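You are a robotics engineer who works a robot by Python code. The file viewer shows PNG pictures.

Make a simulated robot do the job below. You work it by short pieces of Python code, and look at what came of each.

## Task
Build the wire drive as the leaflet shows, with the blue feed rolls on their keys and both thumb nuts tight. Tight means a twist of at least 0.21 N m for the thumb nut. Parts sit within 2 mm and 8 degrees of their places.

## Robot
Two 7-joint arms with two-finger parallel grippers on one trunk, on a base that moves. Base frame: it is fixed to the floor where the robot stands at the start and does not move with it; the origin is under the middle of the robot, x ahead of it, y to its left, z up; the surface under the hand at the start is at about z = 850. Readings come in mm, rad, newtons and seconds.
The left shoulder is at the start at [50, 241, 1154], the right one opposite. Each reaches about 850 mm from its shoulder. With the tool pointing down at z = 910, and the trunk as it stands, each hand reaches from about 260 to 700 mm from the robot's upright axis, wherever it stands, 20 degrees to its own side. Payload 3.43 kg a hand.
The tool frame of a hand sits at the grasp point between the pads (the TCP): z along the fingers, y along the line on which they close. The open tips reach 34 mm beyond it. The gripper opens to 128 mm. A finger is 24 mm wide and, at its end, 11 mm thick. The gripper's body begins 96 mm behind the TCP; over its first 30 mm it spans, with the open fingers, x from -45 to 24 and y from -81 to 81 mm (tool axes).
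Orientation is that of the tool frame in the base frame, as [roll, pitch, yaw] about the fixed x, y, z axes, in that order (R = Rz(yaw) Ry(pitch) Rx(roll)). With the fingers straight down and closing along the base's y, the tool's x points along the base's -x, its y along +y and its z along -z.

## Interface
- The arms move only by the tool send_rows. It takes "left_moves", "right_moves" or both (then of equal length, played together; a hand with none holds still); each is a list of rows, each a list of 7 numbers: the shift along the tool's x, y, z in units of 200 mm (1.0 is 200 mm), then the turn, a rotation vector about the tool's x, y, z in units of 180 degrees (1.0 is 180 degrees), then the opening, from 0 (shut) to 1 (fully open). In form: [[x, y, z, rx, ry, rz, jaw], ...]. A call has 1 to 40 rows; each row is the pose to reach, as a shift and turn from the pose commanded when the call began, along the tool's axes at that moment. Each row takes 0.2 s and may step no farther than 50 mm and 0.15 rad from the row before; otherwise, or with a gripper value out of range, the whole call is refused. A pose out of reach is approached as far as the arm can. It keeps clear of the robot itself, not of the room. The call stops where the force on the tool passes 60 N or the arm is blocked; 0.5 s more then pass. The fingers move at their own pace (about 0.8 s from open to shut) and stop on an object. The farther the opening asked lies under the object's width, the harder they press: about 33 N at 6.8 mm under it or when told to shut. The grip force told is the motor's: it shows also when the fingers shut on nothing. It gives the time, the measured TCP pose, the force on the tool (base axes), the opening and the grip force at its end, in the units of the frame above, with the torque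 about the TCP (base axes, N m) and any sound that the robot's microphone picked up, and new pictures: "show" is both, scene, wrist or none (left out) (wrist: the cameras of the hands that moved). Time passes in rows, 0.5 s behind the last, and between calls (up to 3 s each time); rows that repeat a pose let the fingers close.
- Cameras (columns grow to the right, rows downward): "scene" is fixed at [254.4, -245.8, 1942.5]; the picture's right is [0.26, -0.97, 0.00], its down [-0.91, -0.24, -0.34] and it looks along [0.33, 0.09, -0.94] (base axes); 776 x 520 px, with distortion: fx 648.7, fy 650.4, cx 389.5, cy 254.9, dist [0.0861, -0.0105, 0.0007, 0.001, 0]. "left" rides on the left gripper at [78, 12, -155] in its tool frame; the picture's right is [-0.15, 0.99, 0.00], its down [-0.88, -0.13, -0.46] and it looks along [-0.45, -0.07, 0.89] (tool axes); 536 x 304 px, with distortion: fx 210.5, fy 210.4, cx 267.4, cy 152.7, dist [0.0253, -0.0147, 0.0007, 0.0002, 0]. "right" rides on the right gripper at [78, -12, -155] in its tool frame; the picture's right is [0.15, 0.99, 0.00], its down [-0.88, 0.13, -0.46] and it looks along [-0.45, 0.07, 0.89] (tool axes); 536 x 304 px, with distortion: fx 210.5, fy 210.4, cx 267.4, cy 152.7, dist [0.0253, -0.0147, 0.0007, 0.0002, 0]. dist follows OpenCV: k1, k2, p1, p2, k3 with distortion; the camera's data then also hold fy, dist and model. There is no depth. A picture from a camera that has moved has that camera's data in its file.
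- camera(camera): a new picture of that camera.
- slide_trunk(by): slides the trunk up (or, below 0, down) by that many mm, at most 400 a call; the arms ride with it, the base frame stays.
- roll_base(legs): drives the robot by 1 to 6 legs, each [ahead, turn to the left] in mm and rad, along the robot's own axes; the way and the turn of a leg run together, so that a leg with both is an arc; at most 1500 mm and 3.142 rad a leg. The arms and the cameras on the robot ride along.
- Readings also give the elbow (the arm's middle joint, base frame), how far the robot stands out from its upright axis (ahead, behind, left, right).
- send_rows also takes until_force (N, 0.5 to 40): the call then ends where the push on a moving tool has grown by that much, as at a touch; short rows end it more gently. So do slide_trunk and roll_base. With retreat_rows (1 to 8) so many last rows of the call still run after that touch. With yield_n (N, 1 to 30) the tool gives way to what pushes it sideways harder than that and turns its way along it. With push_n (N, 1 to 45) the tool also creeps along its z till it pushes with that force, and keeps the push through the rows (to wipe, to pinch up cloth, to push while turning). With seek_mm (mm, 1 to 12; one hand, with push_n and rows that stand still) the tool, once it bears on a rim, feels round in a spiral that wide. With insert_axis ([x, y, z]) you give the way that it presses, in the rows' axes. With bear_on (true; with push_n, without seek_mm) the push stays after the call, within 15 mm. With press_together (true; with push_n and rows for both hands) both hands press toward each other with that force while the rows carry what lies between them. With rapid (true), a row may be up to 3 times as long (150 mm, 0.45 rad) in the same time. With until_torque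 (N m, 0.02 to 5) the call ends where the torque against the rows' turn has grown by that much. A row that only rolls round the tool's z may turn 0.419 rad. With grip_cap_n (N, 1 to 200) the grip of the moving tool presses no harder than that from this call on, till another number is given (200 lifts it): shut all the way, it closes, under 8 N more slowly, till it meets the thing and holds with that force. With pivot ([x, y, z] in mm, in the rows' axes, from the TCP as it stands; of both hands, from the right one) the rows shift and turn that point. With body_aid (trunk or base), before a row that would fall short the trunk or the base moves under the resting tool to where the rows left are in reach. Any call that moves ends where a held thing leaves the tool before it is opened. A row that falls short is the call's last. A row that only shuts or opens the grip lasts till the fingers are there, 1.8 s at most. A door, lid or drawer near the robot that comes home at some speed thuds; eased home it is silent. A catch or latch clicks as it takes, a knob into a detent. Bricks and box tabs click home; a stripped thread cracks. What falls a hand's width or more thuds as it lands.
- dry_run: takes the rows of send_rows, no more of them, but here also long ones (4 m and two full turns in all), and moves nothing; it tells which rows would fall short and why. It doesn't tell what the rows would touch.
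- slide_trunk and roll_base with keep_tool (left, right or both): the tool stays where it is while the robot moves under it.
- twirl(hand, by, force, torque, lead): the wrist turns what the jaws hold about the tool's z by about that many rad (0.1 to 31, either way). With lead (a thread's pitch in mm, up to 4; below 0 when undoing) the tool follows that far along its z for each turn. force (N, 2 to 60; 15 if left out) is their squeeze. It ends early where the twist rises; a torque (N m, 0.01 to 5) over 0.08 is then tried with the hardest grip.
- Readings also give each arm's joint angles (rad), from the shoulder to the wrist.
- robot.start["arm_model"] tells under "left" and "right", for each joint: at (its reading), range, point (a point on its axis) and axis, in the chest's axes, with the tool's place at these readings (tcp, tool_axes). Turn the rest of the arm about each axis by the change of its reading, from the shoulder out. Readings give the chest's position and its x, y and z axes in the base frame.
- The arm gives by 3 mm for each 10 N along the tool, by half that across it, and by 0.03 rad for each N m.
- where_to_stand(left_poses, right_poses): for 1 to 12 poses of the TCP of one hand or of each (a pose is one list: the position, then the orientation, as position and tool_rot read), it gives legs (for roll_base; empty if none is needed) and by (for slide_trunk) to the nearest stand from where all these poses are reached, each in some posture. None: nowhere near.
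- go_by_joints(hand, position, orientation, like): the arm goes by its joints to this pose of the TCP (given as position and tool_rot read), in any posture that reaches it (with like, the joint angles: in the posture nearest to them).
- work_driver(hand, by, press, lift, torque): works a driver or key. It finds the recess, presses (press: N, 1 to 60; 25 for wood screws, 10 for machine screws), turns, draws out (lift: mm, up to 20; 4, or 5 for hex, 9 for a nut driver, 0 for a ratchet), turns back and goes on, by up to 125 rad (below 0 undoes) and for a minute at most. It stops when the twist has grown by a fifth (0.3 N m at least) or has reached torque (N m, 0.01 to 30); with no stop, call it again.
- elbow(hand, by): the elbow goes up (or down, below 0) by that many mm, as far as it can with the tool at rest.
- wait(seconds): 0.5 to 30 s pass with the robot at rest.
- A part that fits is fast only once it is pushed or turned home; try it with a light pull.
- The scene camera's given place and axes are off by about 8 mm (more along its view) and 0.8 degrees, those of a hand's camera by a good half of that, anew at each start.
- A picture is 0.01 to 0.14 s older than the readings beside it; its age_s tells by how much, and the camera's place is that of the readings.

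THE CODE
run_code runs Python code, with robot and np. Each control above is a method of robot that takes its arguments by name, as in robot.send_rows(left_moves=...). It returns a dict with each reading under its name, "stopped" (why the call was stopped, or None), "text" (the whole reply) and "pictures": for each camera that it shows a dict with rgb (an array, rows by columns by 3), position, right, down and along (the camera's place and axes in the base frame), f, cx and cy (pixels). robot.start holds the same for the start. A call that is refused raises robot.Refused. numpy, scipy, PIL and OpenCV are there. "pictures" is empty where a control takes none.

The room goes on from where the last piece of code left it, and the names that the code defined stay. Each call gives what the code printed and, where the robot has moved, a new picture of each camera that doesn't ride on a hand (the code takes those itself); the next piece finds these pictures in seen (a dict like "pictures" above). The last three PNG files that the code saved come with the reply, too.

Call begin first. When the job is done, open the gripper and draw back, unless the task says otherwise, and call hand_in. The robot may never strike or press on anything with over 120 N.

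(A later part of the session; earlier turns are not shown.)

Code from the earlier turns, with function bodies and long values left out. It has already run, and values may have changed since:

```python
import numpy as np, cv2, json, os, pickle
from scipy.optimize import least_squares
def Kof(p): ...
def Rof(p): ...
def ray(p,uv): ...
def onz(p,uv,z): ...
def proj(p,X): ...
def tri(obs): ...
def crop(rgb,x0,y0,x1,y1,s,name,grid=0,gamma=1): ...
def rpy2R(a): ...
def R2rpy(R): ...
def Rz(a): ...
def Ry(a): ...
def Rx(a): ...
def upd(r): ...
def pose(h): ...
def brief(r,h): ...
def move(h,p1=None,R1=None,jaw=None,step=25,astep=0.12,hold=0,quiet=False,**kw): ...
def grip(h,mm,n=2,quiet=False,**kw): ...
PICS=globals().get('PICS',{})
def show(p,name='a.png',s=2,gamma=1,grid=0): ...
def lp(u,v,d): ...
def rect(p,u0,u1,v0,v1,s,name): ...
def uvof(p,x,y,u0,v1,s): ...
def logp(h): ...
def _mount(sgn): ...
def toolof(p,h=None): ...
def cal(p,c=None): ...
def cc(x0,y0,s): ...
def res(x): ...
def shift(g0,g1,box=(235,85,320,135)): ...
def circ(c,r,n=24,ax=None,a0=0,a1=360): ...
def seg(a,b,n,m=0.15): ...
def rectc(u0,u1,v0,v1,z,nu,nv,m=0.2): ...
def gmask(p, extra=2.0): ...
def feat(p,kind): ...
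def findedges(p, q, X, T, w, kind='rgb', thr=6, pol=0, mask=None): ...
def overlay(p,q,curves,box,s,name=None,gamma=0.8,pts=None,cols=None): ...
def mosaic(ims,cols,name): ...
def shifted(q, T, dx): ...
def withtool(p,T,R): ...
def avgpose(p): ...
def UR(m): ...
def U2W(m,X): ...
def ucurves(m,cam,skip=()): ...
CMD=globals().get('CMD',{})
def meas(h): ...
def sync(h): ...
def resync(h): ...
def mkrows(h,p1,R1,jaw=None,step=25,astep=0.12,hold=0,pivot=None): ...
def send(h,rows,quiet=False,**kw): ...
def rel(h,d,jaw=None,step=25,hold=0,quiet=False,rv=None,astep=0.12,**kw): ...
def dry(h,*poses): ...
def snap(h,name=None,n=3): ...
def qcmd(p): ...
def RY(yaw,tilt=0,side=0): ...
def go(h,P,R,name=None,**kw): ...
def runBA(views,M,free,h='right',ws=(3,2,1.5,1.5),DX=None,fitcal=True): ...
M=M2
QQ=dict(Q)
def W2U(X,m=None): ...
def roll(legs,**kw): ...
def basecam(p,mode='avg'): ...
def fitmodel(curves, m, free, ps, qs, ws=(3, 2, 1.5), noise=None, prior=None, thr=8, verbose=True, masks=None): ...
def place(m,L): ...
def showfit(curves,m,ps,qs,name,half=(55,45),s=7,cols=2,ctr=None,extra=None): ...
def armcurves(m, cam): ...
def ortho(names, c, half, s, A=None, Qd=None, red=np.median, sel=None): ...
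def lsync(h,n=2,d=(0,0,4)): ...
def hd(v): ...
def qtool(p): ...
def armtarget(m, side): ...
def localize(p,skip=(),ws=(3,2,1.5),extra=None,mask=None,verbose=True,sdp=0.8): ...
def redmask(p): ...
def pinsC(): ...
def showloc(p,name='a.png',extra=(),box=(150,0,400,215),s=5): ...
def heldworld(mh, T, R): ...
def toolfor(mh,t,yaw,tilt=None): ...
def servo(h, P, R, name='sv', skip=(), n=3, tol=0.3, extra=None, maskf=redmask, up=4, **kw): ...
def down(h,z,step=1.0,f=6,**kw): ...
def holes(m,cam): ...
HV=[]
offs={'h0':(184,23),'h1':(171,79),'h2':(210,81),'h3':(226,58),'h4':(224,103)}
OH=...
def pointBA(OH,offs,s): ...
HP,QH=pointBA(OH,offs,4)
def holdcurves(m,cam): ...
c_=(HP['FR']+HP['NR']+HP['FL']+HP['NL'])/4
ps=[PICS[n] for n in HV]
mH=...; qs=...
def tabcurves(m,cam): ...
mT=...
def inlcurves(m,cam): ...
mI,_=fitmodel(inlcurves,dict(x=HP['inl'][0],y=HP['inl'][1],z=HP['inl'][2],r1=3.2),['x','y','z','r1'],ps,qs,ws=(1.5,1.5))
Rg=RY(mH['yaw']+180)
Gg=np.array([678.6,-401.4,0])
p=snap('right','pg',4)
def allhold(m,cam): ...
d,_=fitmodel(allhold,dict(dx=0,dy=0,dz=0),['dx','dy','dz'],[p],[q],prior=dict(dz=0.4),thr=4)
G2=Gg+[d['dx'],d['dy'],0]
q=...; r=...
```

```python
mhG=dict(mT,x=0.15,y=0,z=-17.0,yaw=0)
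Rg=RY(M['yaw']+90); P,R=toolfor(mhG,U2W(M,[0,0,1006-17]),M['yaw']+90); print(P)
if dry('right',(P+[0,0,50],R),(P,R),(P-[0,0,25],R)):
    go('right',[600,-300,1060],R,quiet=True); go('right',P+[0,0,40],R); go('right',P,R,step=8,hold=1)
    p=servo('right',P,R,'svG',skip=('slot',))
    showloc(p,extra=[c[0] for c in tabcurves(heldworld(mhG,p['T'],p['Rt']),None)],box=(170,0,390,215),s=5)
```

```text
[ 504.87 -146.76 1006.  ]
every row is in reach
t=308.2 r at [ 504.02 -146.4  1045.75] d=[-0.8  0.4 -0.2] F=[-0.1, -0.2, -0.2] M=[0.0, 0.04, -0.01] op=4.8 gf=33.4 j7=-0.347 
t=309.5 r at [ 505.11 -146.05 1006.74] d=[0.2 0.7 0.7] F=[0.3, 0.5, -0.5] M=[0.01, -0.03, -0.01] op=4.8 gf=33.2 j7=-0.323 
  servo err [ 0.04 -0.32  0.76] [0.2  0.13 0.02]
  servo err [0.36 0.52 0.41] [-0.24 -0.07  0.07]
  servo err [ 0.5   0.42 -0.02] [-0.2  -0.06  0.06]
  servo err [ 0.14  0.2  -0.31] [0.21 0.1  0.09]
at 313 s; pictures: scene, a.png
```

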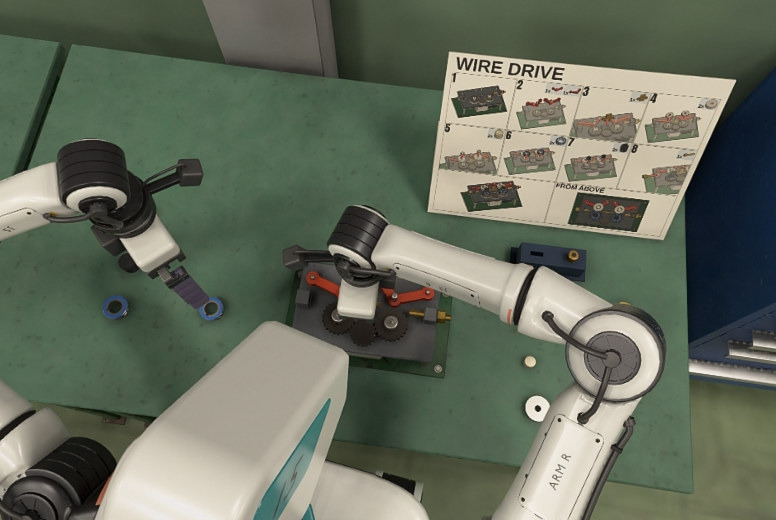

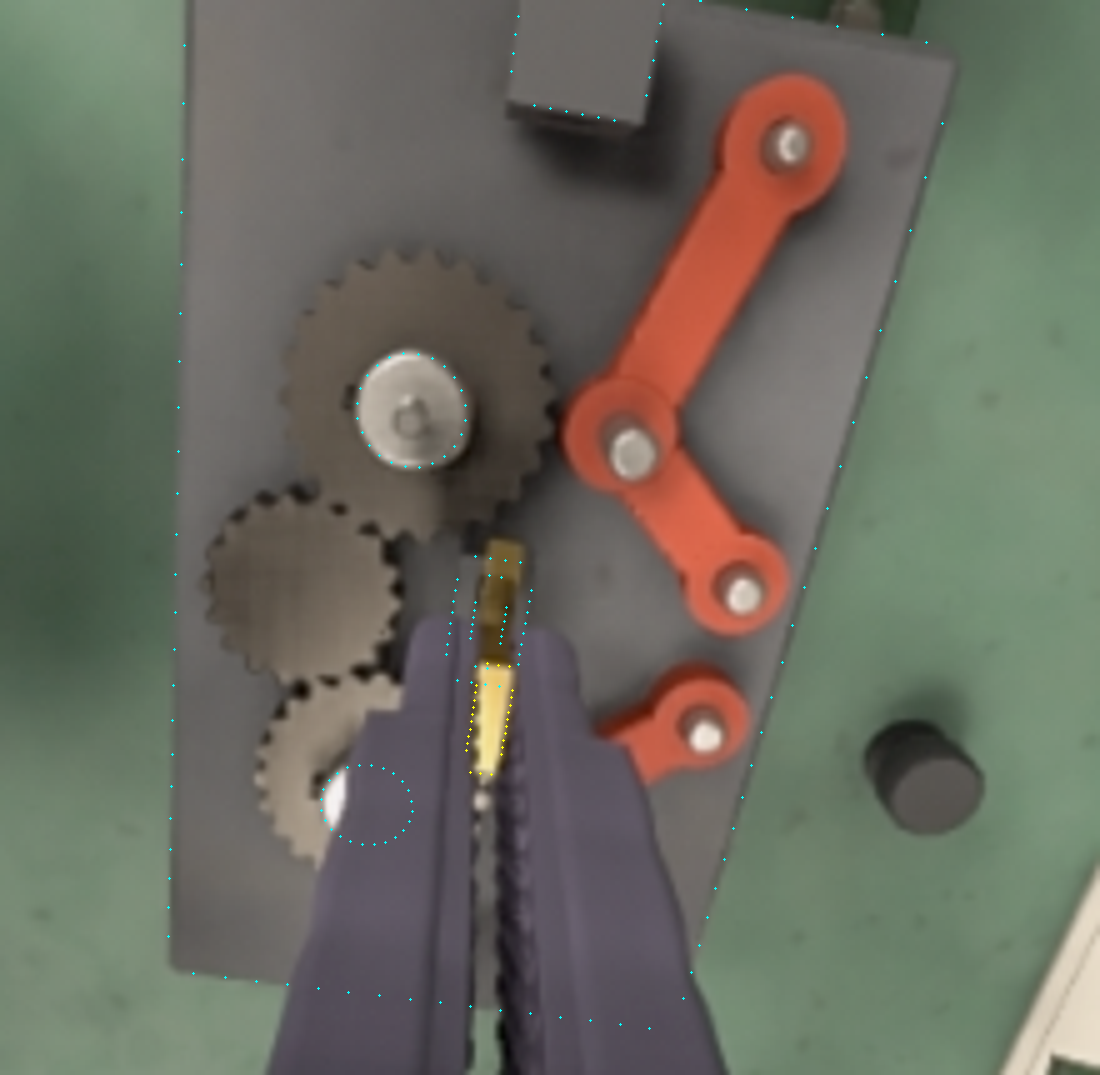

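```python
r=down('right',980,1.0,6)
p=snap('right','svG2'); localize(p,skip=('slot',),mask=redmask(p))
showloc(p,extra=[c[0] for c in tabcurves(heldworld(mhG,p['T'],p['Rt']),None)],box=(210,50,340,190),s=6)
```

```text
t=318.8 r at [ 504.98 -147.65  985.32] d=[ 0.1 -0.9  5.3] F=[-1.0, -0.3, 1.6] M=[-0.06, -0.01, 0.0] op=4.8 gf=33.2 j7=-0.302 LINE stopped in row 24 (right hand): the force on the tool changed by as much as was asked; the commanded pose now lies on the row's line, as far along as the tool got
loc [ 504.86 -146.95  985.23] dx [-0.12  0.69 -0.08] n 73 med 0.22 vs cmd [-0.01 -0.2  -0.08] [ 0.13 -0.05  0.07]
at 319 s; pictures: scene, a.png
```

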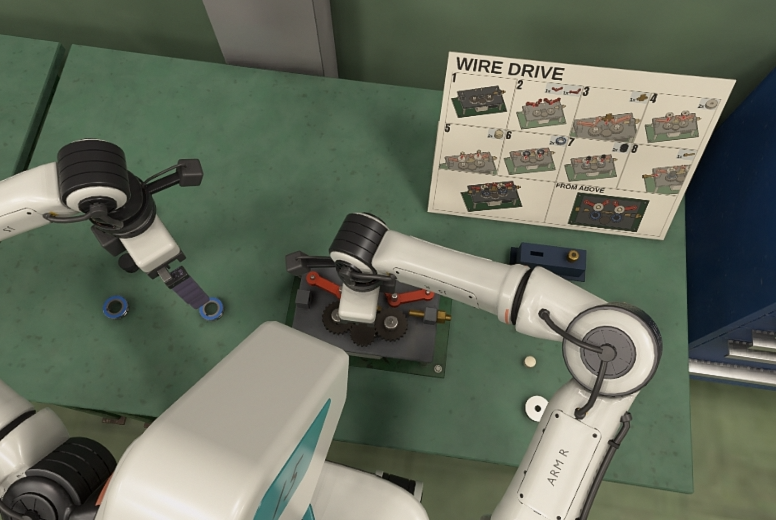

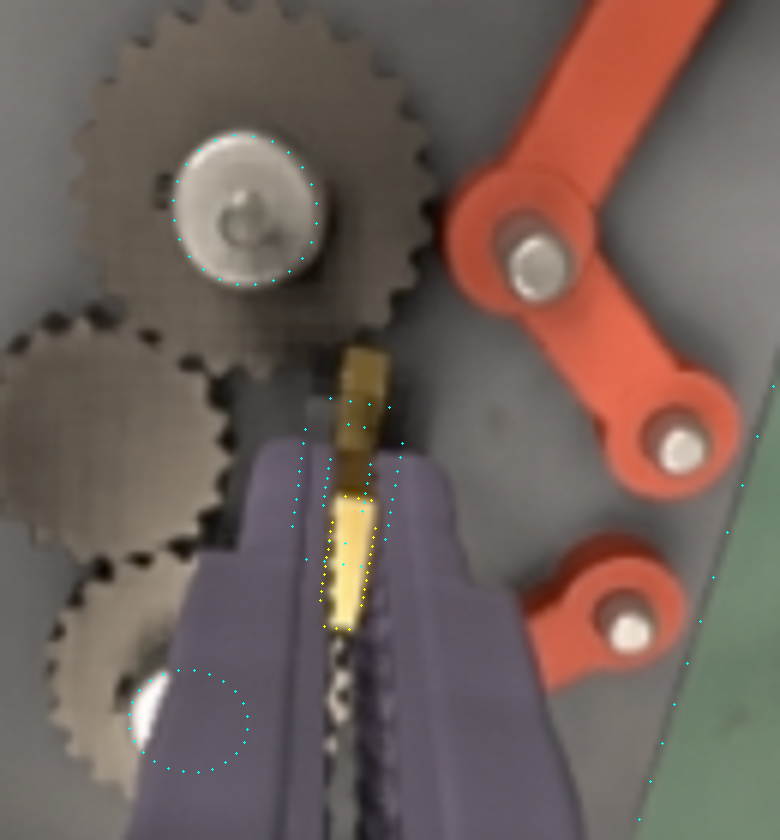

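```python
r=down('right',978,0.8,14)
grip('right',20,2); rel('right',[0,0,30],step=8); rel('right',[0,0,40],jaw=128)
p=go('right',[470,-160,1030],RY(10,35),'chkG',hold=1); localize(p,skip=('slot',),mask=redmask(p))
u=proj(p['q'],U2W(M,[0,0,950])).round().astype(int); crop(p['rgb'],u[0]-110,u[1]-60,u[0]+110,u[1]+60,6,'b.png',gamma=0.7)
go('right',[480,-400,1060],RY(10),quiet=True)
DV=[]
for n,P,R in [('p0',[450,-445,930],RY(0)),('p1',[470,-400,930],RY(85)),('p2',[470,-470,930],RY(-60)),('p3',[520,-440,925],RY(0,-25))]:
    if dry('right',(P,R)): go('right',P,R,n,hold=1,quiet=True); DV.append(n)
ims=[];offs={}
for n in DV:
    q=basecam(PICS[n])[0]; u=proj(q,[470,-445,860]).round().astype(int); b=np.maximum(u-[65,65],0); offs[n]=tuple(b)
    ims.append(crop(PICS[n]['rgb'],b[0],b[1],b[0]+130,b[1]+130,5,None,gamma=0.9))
mosaic(ims,2,'a.png')
```

```text
t=321.5 r at [ 504.95 -147.65  985.32] d=[ 0.1 -0.9  7.3] F=[0.0, -0.2, 1.3] M=[-0.06, 0.0, 0.0] op=4.8 gf=32.9 j7=-0.302 LINE stopped in row 10 (right hand): the force on the tool changed by as much as was asked; the commanded pose now lies on the row's line, as far along as the tool got
t=322.2 r at [ 504.85 -147.56  985.33] d=[-0.  -0.8  0. ] F=[-0.2, 0.7, -0.2] M=[-0.01, -0.03, -0.02] op=20.1 gf=0.1 j7=-0.3 
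t=323.5 r at [ 504.6 -147.4 1014.7] d=[-0.3 -0.6 -0.6] F=[0.5, -0.3, 0.3] M=[0.04, -0.02, -0.05] op=20.1 gf=0.1 j7=-0.321 
t=324.6 r at [ 505.62 -147.41 1054.84] d=[ 0.8 -0.7 -0.5] F=[0.6, 0.0, -0.1] M=[0.0, 0.05, 0.01] op=127.5 gf=0.1 j7=-0.349 
t=327.9 r at [ 469.15 -160.86 1029.26] d=[-0.8 -0.9 -0.7] F=[-0.6, -0.2, -0.6] M=[-0.03, -0.05, 0.02] op=127.5 gf=0.1 j7=1.965 
loc [ 469.33 -160.55 1029.54] dx [0.18 0.31 0.28] n 108 med 0.21 vs cmd [-0.67 -0.55 -0.46] [ 0.29  0.11 -0.19]
every row is in reach
every row is in reach
every row is in reach
every row is in reach
at 342 s; pictures: scene, b.png, a.png
```

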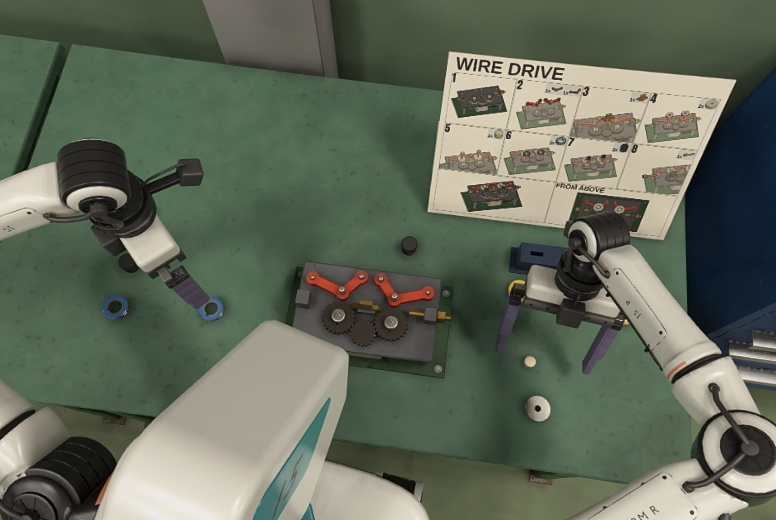

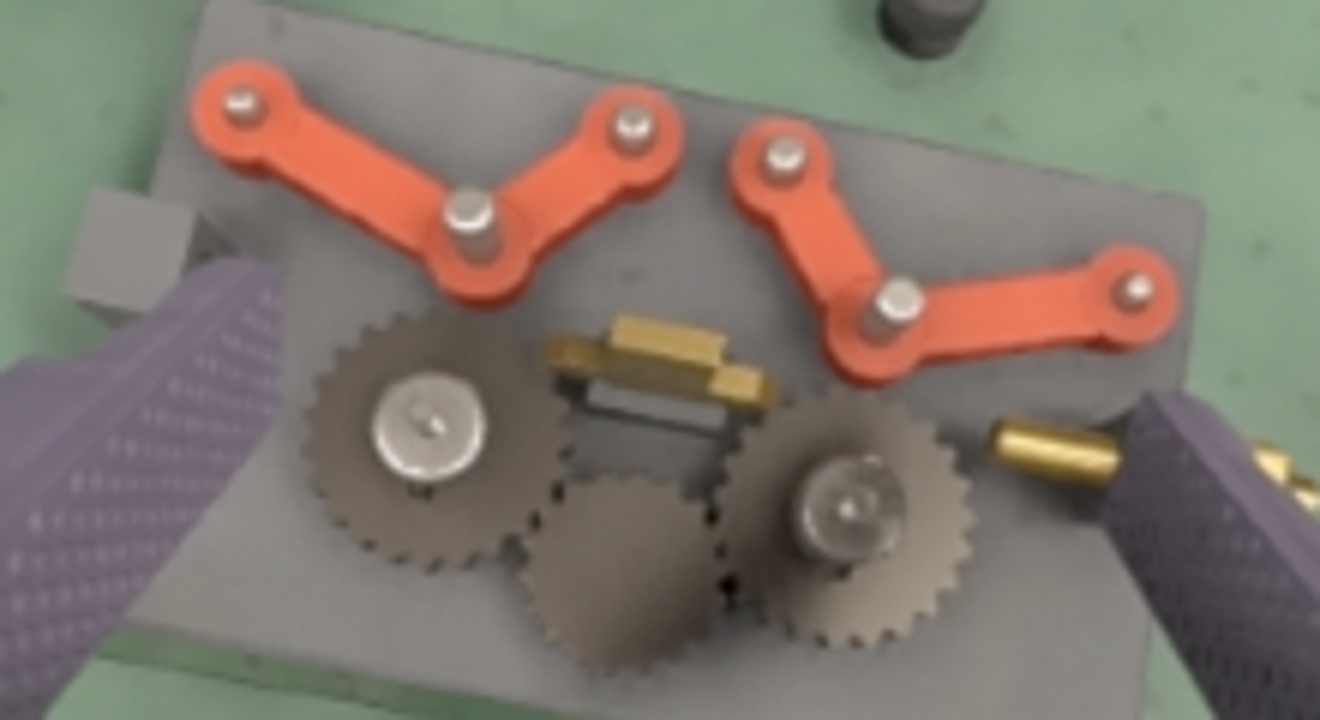

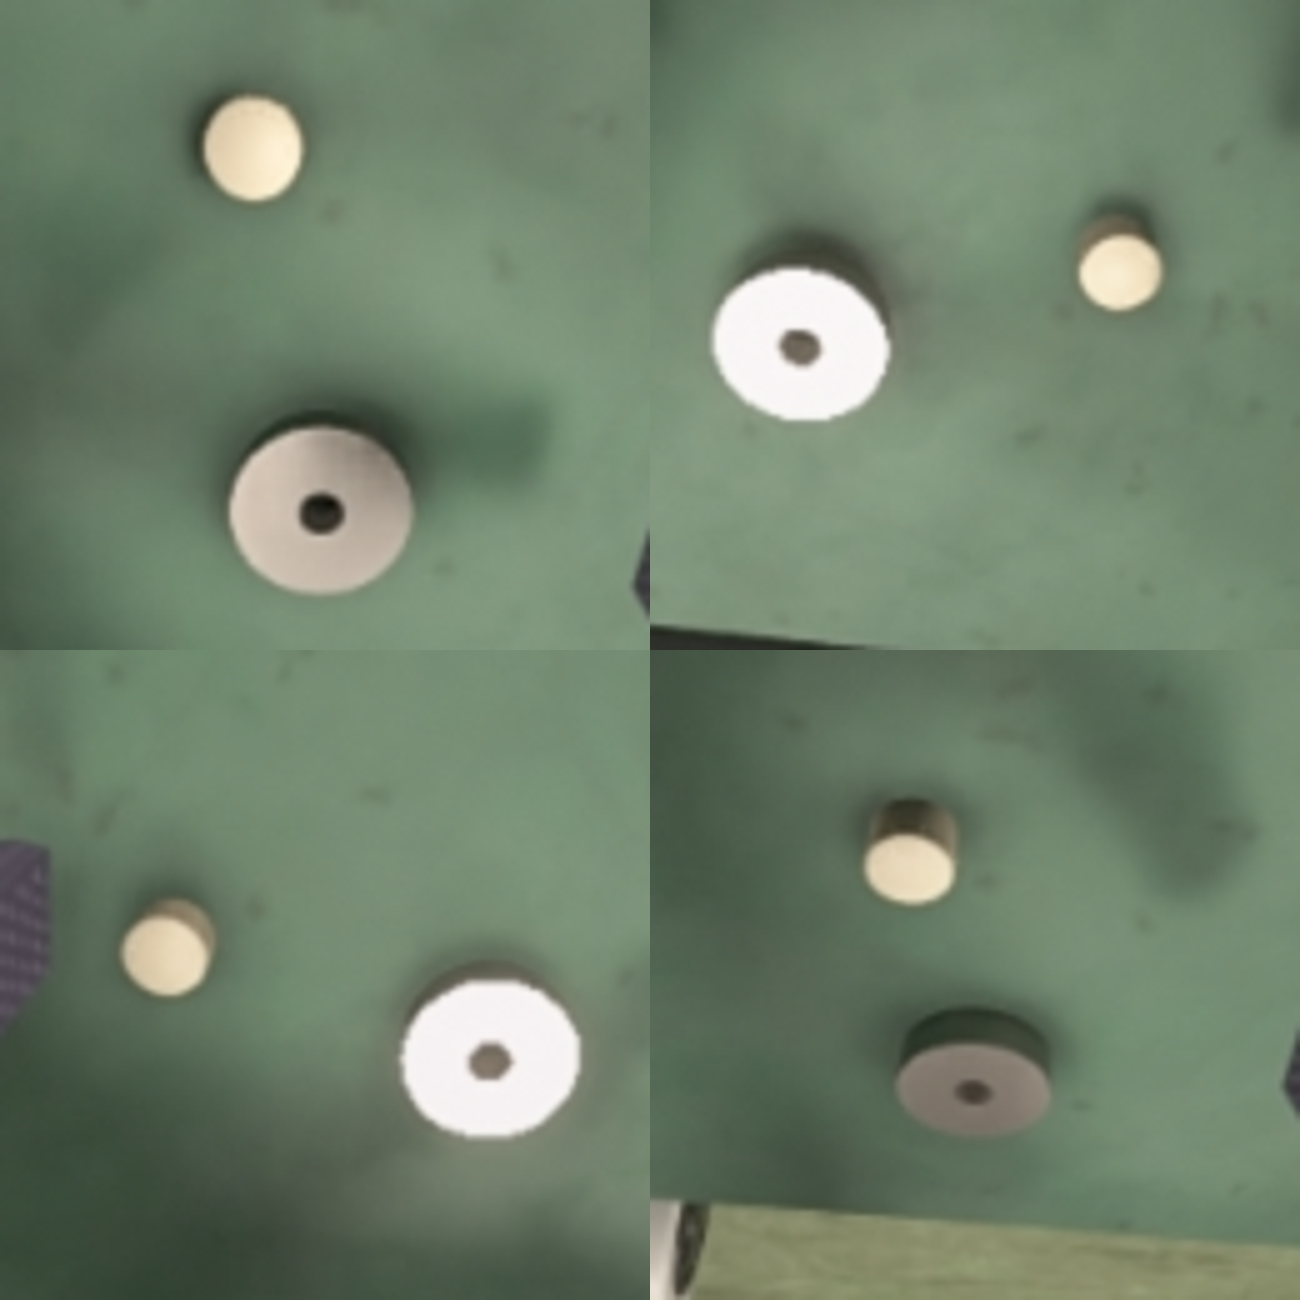

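```python
OH={'p0':dict(d=(321,513),c=(253,148)),'p1':dict(d=(150,347),c=(470,272)),'p2':dict(d=(490,411),c=(165,306)),'p3':dict(d=(323,441),c=(260,219))}
DP,QD=pointBA(OH,offs,5); print(DP)
def disccurves(m,cam): return place(m,[(circ((0,0,0),m['R'],36),'l',-1),(circ((0,0,0),m['r'],16),'l',1)])
def capcurves(m,cam): return place(m,[(circ((0,0,0),m['R'],24),'l',-1)])
def both(m,cam): return disccurves(dict(x=m['x'],y=m['y'],z=m['z'],R=m['R'],r=m['r']),cam)+capcurves(dict(x=m['cx'],y=m['cy'],z=m['cz'],R=m['cR']),cam)
ps=[PICS[n] for n in DV]; qs=[basecam(p)[0] for p in ps]
mm=dict(x=DP['d'][0],y=DP['d'][1],z=DP['d'][2],R=20,r=4.6,cx=DP['c'][0],cy=DP['c'][1],cz=DP['c'][2],cR=9)
mm,qs=fitmodel(both,mm,list(mm),ps,qs,noise=0.55)
mD=dict(x=mm['x'],y=mm['y'],z=mm['z'],R=mm['R'],r=mm['r']); mC=dict(x=mm['cx'],y=mm['cy'],z=mm['cz'],R=mm['cR'])
showfit(both,mm,ps,qs,'a.png',half=(65,65),s=5,extra=[circ((mD['x'],mD['y'],850),mD['R'],36)[0],circ((mC['x'],mC['y'],850),mC['R'],24)[0]])
```

```text
rms 0.165890955559064
{'c': array([ 501.32, -427.07,  861.27]), 'd': array([ 428.73, -451.19,  861.29])}
x=428.72±0.41 y=-451.19±0.29 z=861.75±0.63 R=20.23±0.07 r=4.79±0.06 cx=501.19±0.31 cy=-427.04±0.29 cz=861.65±0.63 cR=9.02±0.05 | n 298 med 0.08
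at 342 s; pictures: a.png
```

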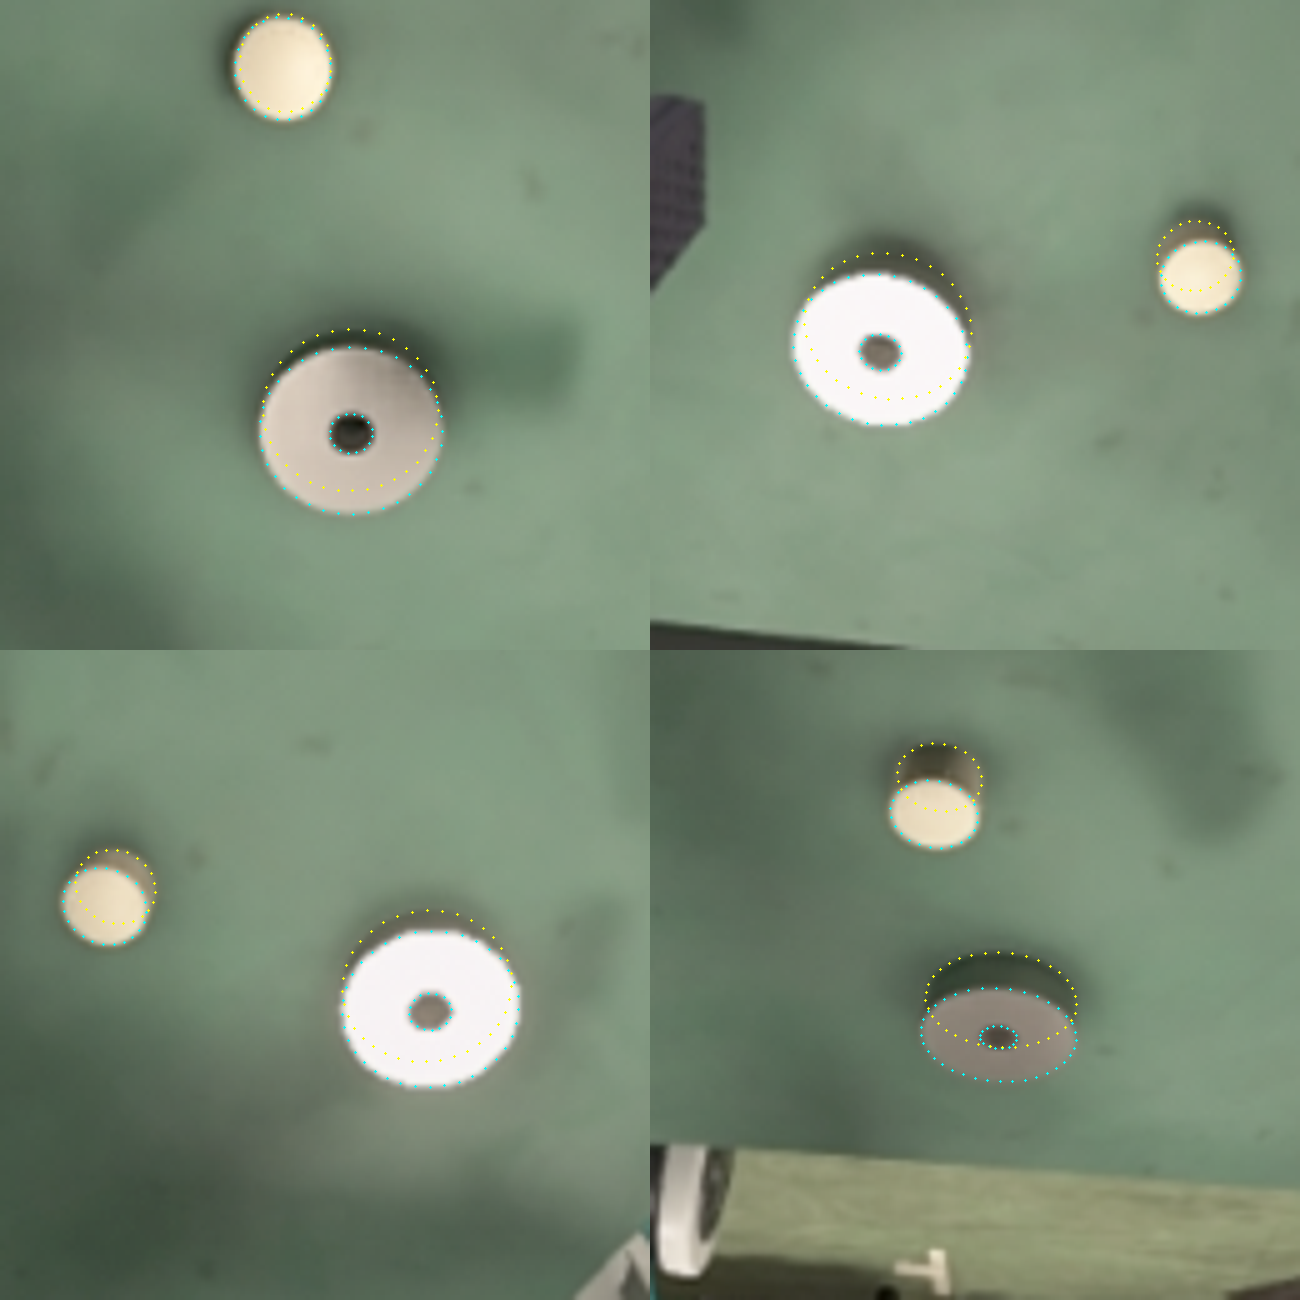

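```python
lib10=r'''
NOM=[np.zeros((304,536),bool)]
def hover(h,curves,m,yaw,zh,op,free=('x','y'),name='hv'):
    R=RY(yaw); G=np.array([m['x'],m['y'],0])
    if not dry(h,(G+[0,0,zh+30],R),(G+[0,0,zh],R),(G+[0,0,m['z']+24],R)): return None
    go(h,G+[0,0,zh+30],R,jaw=op,quiet=True); go(h,G+[0,0,zh],R,step=10,quiet=True); lsync(h)
    p=snap(h,name,4); q=qcmd(p); m2,_=fitmodel(curves,m,list(free),[p],[q],ws=(4,3,2,1.5))
    showfit(curves,m2,[p],[q],'a.png',half=(50,45),s=5); return m2
def pick(h,curves,m,yaw,zt,free=('x','y'),lift=70,**kw):
    R=RY(yaw); G=np.array([m['x'],m['y'],0])
    go(h,G+[0,0,max(zt+14,m['z']+37)],R,step=10,quiet=True)
    r=go(h,G+[0,0,zt],R,step=3,until_force=4)
    if r['stopped']: return None
    r=grip(h,0,2,**kw); p1=snap(h,'pk1',4)
    rel(h,[0,0,15],step=5,quiet=True); rel(h,[0,0,lift-15]); p2=snap(h,'pk2',4); q=qtool(p2)
    m0=dict(m,x=0,y=0,z=m['z']-zt,yaw=m.get('yaw',0)-yaw)
    mh1,_=fitmodel(curves,m0,list(free),[p1],[q],ws=(2,1.5),masks=[gmask(p1,-1.5)]); mh,_=fitmodel(curves,m0,list(free),[p2],[q],ws=(2,1.5),masks=[gmask(p2,-1.5)])
    showfit(curves,mh,[p1,p2],[q,q],'b.png',half=(45,40),s=8); return mh
'''
open('lib10.py','w').write(lib10); exec(lib10)
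mD['z']=862;mC['z']=862
go('right',[460,-440,960],RY(6),quiet=True)
m=hover('right',disccurves,mD,6.25,915,54)
mhD=pick('right',disccurves,m,6.25,886.5)
```

```text
every row is in reach
lsync [-1.43  0.58  0.02 -0.19  0.27 -0.39]
x=429.42±0.08 y=-450.59±0.09 | n 45 med 0.12
t=350.2 r at [ 428.46 -449.93  886.86] d=[-1.   0.7  0.4] F=[0.1, -0.5, 0.0] M=[0.02, 0.0, 0.02] op=54.0 gf=0.2 j7=0.824 
t=351.4 r at [ 429.69 -450.26  886.36] d=[ 0.3  0.3 -0.1] F=[0.3, 0.2, -0.4] M=[0.02, -0.01, 0.02] op=38.2 gf=33.0 j7=0.812 
t=353.3 r at [ 429.69 -451.17  956.37] d=[ 0.3 -0.6 -0.1] F=[0.0, -0.1, -1.1] M=[-0.01, 0.0, 0.01] op=38.2 gf=32.9 j7=0.796 
x=-0.27±0.08 y=0.33±0.10 | n 38 med 0.14
x=-0.35±0.10 y=0.33±0.14 | n 26 med 0.21
at 353 s; pictures: scene, a.png, b.png
```

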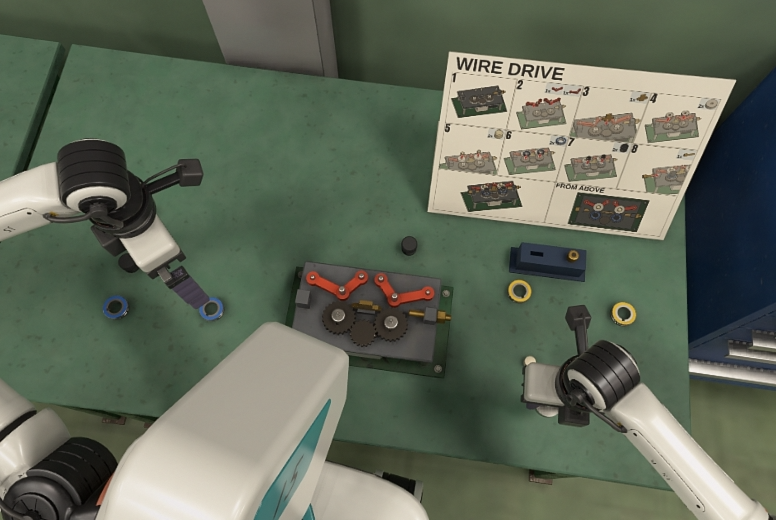

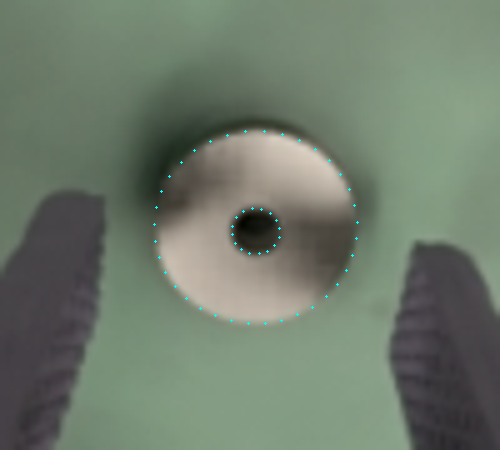

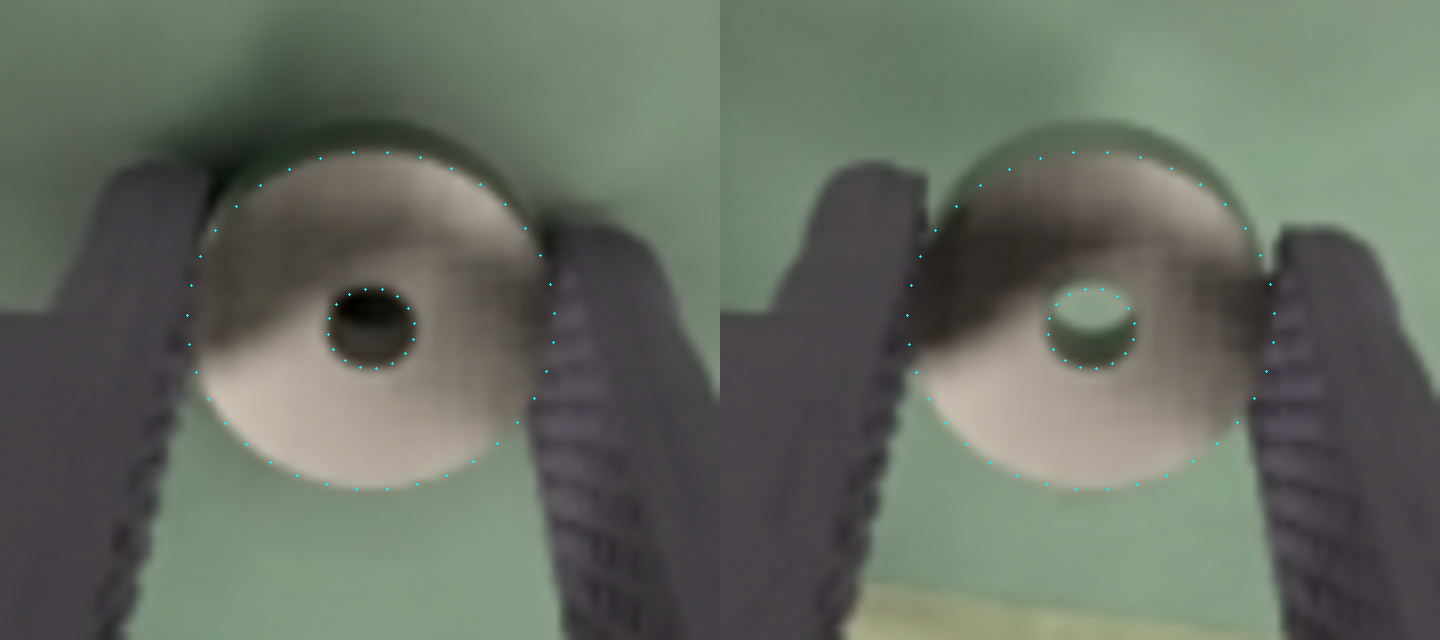

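```python
def placeover(h,mh,curves,uv,ztcp,yaw,name,skip=('slot',),via=None,box=(170,0,390,215),**kw):
    R=RY(yaw); t=U2W(M,[uv[0],uv[1],ztcp+mh['z']]); P=t-R@np.diag([1.,-1,-1])@[mh['x'],mh['y'],mh['z']]
    c=CMD[h][0]; zs=max(ztcp+40,1040)
    if not dry(h,([c[0],c[1],zs],CMD[h][1]),([P[0],P[1],zs],R),(P,R),(P-[0,0,28],R)): return None
    go(h,[c[0],c[1],zs],CMD[h][1],quiet=True); go(h,[P[0],P[1],zs],R,quiet=True); go(h,P,R,step=8,hold=1)
    p=servo(h,P,R,name,skip=skip,**kw)
    showloc(p,extra=[c[0] for c in curves(heldworld(mh,p['T'],p['Rt']),None)],box=box,s=4); return p
def look(h,mh,curves,name='b.png',skip=('slot',),extra=()):
    p=snap(h,'look'); localize(p,skip=skip,mask=redmask(p)); w=heldworld(mh,p['T'],p['Rt']); print('held at',W2U([w['x'],w['y'],w['z']]))
    showloc(p,name,extra=[c[0] for c in curves(w,None)]+list(extra),box=(205,70,335,190),s=7); return p
mhD.update(x=-0.3,y=0.33)
p=placeover('right',mhD,disccurves,(42.15,20.2),1000,6.25,'svD')
if p is not None:
    r=down('right',968,1.0,6); look('right',mhD,disccurves)
```

```text
every row is in reach
t=358.7 r at [ 529.5  -187.25 1000.49] d=[-0.4 -0.6  0.5] F=[0.0, 0.3, -0.4] M=[-0.01, 0.02, 0.03] op=38.2 gf=33.4 j7=1.187 
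  servo err [-0.85 -0.75  0.88] [ 0.32 -0.01  0.08]
  servo err [-0.41 -0.45  0.67] [-0.12 -0.05  0.03]
  servo err [-0.66  0.58 -0.05] [-0.09 -0.07  0.03]
  servo err [-0.24  0.11  0.66] [-0.13 -0.14  0.06]
t=369.5 r at [ 529.82 -184.8   973.72] d=[-0.   1.8  5.7] F=[0.0, 0.3, 0.5] M=[0.01, 0.03, -0.03] op=38.2 gf=32.6 j7=1.21 LINE stopped in row 31 (right hand): the force on the tool changed by as much as was asked; the commanded pose now lies on the row's line, as far along as the tool got
loc [ 529.66 -186.05  973.33] dx [-0.16 -1.25 -0.39] n 111 med 0.2 vs cmd [-0.19  0.55 -0.39] [-0.12 -0.08  0.03]
held at [ 41.63  20.1  948.83]
at 370 s; pictures: scene, a.png, b.png
```

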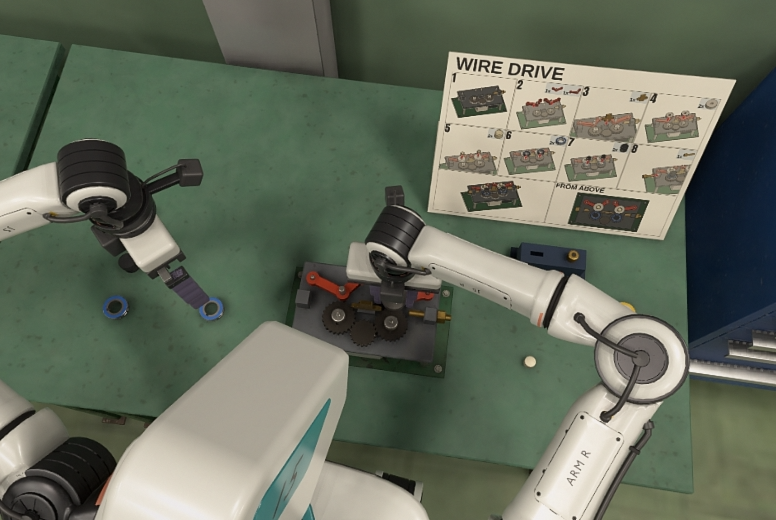

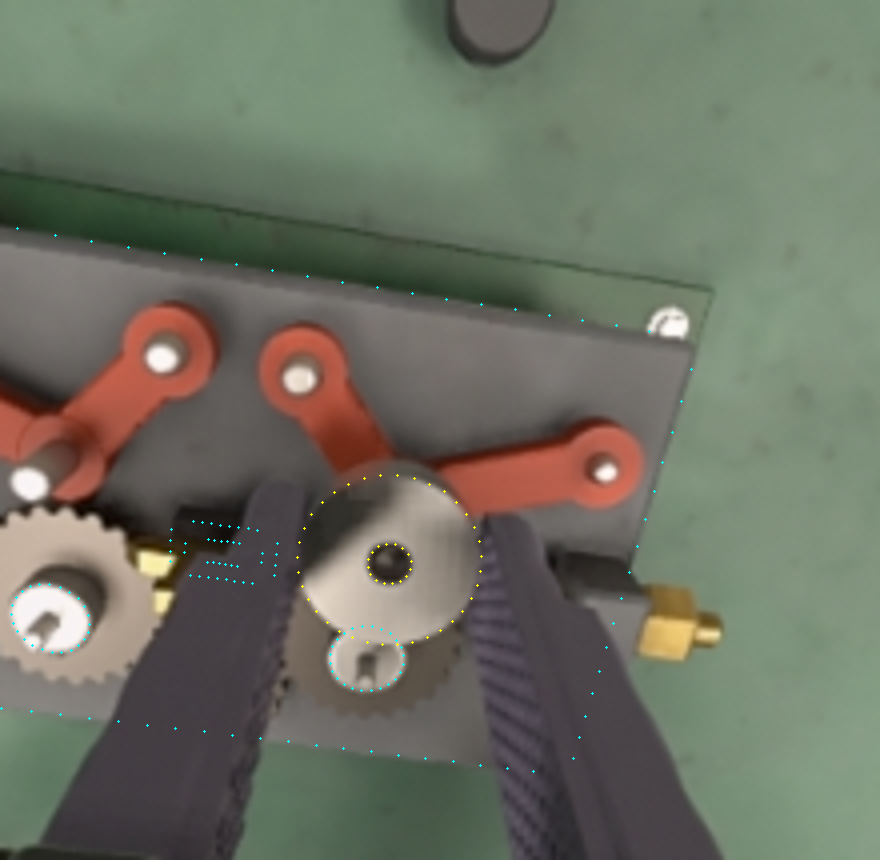

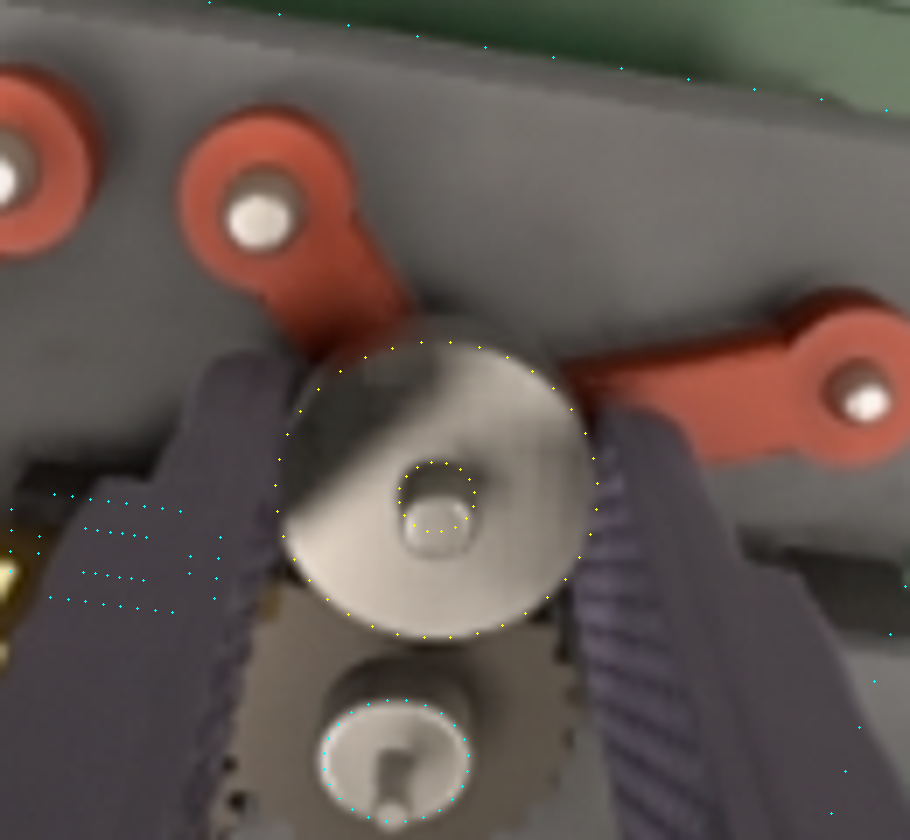

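```python
grip('right',46,2); rel('right',[0,0,25],step=6); rel('right',[0,0,50],quiet=True)
go('right',[520,-400,1080],RY(6),jaw=128,quiet=True)
for n,v,uv in [('discL','b5',(1414-1072,511-304)),('discL','b1',(609-536,41))]:
    print(onz(QQ[v],uv,862))
PD=onz(QQ['b1'],(73,41),862)
for yaw in(6,-45,-90):
    dry('left',([PD[0],PD[1],1000],RY(yaw)),([PD[0],PD[1],886],RY(yaw)))
print(robot.where_to_stand(left_poses=[[PD[0],PD[1],886]+list(R2rpy(RY(6))),[520,-102,975]+list(R2rpy(RY(6)))])['text'])
```

```text
t=370.5 r at [ 530.46 -187.22  972.66] d=[ 0.6 -0.6 -1.1] F=[0.4, 0.4, -0.3] M=[0.0, -0.01, -0.04] op=46.4 gf=0.0 j7=1.206 
t=371.9 r at [ 529.41 -186.61  999.68] d=[-0.4 -0.   1. ] F=[0.1, 0.3, 0.0] M=[0.02, 0.0, -0.01] op=46.4 gf=0.1 j7=1.192 
[332.65  60.27 862.  ]
[334.49  60.82 862.  ]
left hand would fall short: row 1, 2 (row 1: joint 4 at its end (1 is at the shoulder); short by 41.0 mm and 0.192 rad; the last pose is in reach with the trunk moved by -200.0 mm; with body_aid the robot looks for a place from which the rows are in reach)
left hand would fall short: row 1, 2 (row 1: joint 4 at its end (1 is at the shoulder); short by 41.0 mm and 0.017 rad; the last pose is in reach with the trunk moved by -200.0 mm; with body_aid the robot looks for a place from which the rows are in reach)
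left hand would fall short: row 1, 2 (row 1: joint 4 at its end (1 is at the shoulder); short by 41.0 mm and 0.192 rad; the last pose is in reach with the trunk moved by -200.0 mm; with body_aid the robot looks for a place from which the rows are in reach)
legs: [[-75.0, 0.0]]
by: 0.0
at 375 s; pictures: scene
```

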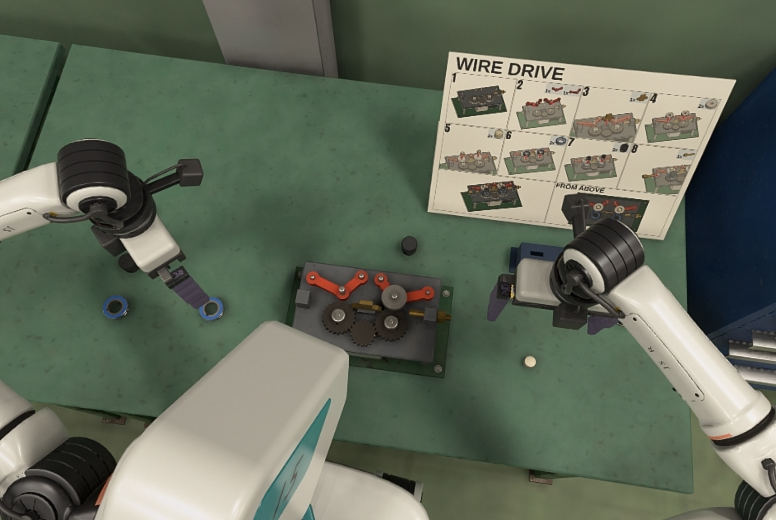

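```python
r=roll([[-85,0]])
go('left',[360,70,1000],RY(-10),quiet=True)
m=hover('left',disccurves,dict(mD,x=333.5,y=60.5),6.25,915,54)
if m: mhD=pick('left',disccurves,m,6.25,886.5)
```

```text
[31.3, -129.9, -0.01] None [30.7, -132.4, 1155.9] chest axes: [[1.0, -0.0073, 0.0004], [0.0073, 1.0, 0.0], [-0.0004, 0.0, 1.0]]
every row is in reach
lsync [-0.53  0.91 -1.05  0.2   0.13  0.07]
x=333.15±0.08 y=61.30±0.08 | n 52 med 0.1
t=384.3 l at [333.41  60.87 886.51] d=[ 0.3 -0.4  0. ] F=[-0.1, -0.5, 0.4] M=[0.02, -0.03, 0.02] op=53.8 gf=0.0 j7=1.55 
t=385.7 l at [333.43  60.81 886.58] d=[ 0.3 -0.5  0.1] F=[0.6, 0.4, 0.3] M=[-0.01, -0.01, -0.03] op=37.9 gf=33.6 j7=1.55 
t=387.7 l at [332.83  60.69 957.61] d=[-0.3 -0.6  1.1] F=[0.1, 0.2, -0.6] M=[-0.01, -0.01, 0.01] op=37.7 gf=32.5 j7=1.51 
x=-0.67±0.09 y=-0.06±0.10 | n 39 med 0.14
x=-0.70±0.09 y=-0.08±0.11 | n 36 med 0.15
at 388 s; pictures: scene, a.png, b.png
```

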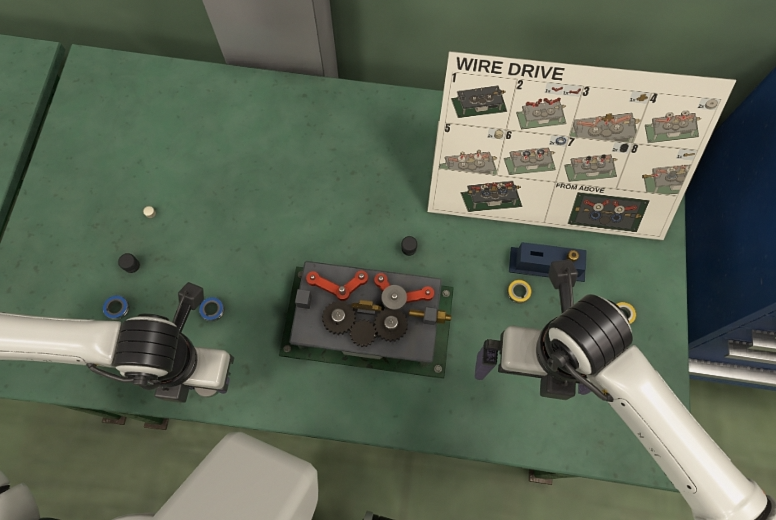

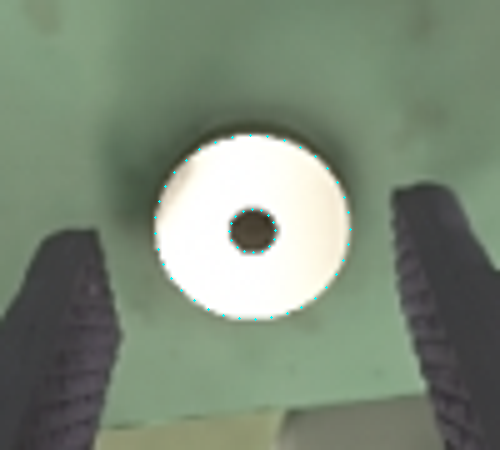

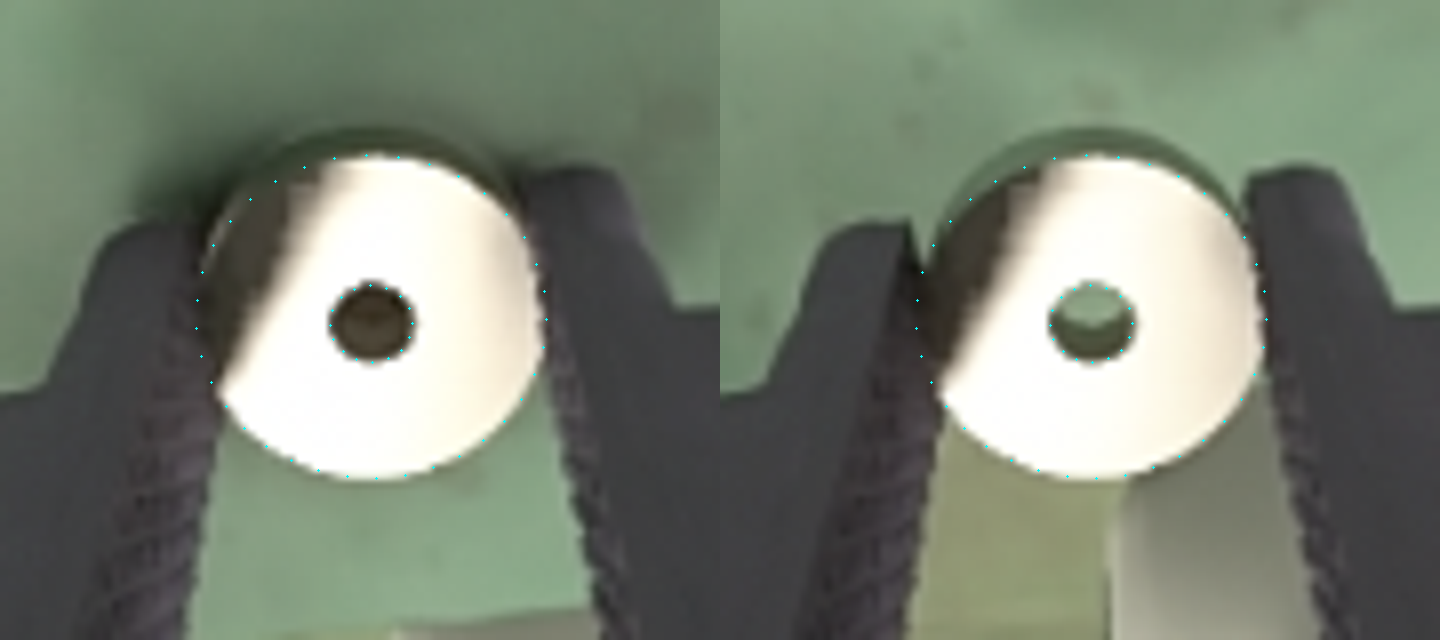

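```python
p=placeover('left',mhD,disccurves,(-42.2,20.2),1000,6.25,'svD2')
if p is not None:
    r=down('left',968,1.0,6); look('left',mhD,disccurves)
```

```text
every row is in reach
t=392.7 l at [ 521.36 -101.72 1000.94] d=[0.3 0.6 0.9] F=[0.6, 0.6, -0.9] M=[0.01, 0.02, 0.0] op=37.7 gf=33.0 j7=1.239 
  servo err [-0.11  0.13  0.03] [-0.31 -0.17  0.16]
  servo err [ 0.28 -0.09  0.22] [-0.09  0.   -0.16]
t=401.3 l at [ 520.73 -102.95  973.84] d=[-0.3 -0.6  5.8] F=[1.0, 0.9, 0.9] M=[-0.01, 0.0, -0.02] op=37.7 gf=32.6 j7=1.246 LINE stopped in row 33 (left hand): the force on the tool changed by as much as was asked; the commanded pose now lies on the row's line, as far along as the tool got
loc [ 520.91 -102.84  972.99] dx [ 0.18  0.11 -0.85] n 85 med 0.18 vs cmd [-0.11 -0.53 -0.85] [-0.05 -0.03 -0.18]
held at [-41.66  20.05 948.49]
at 401 s; pictures: scene, a.png, b.png
```

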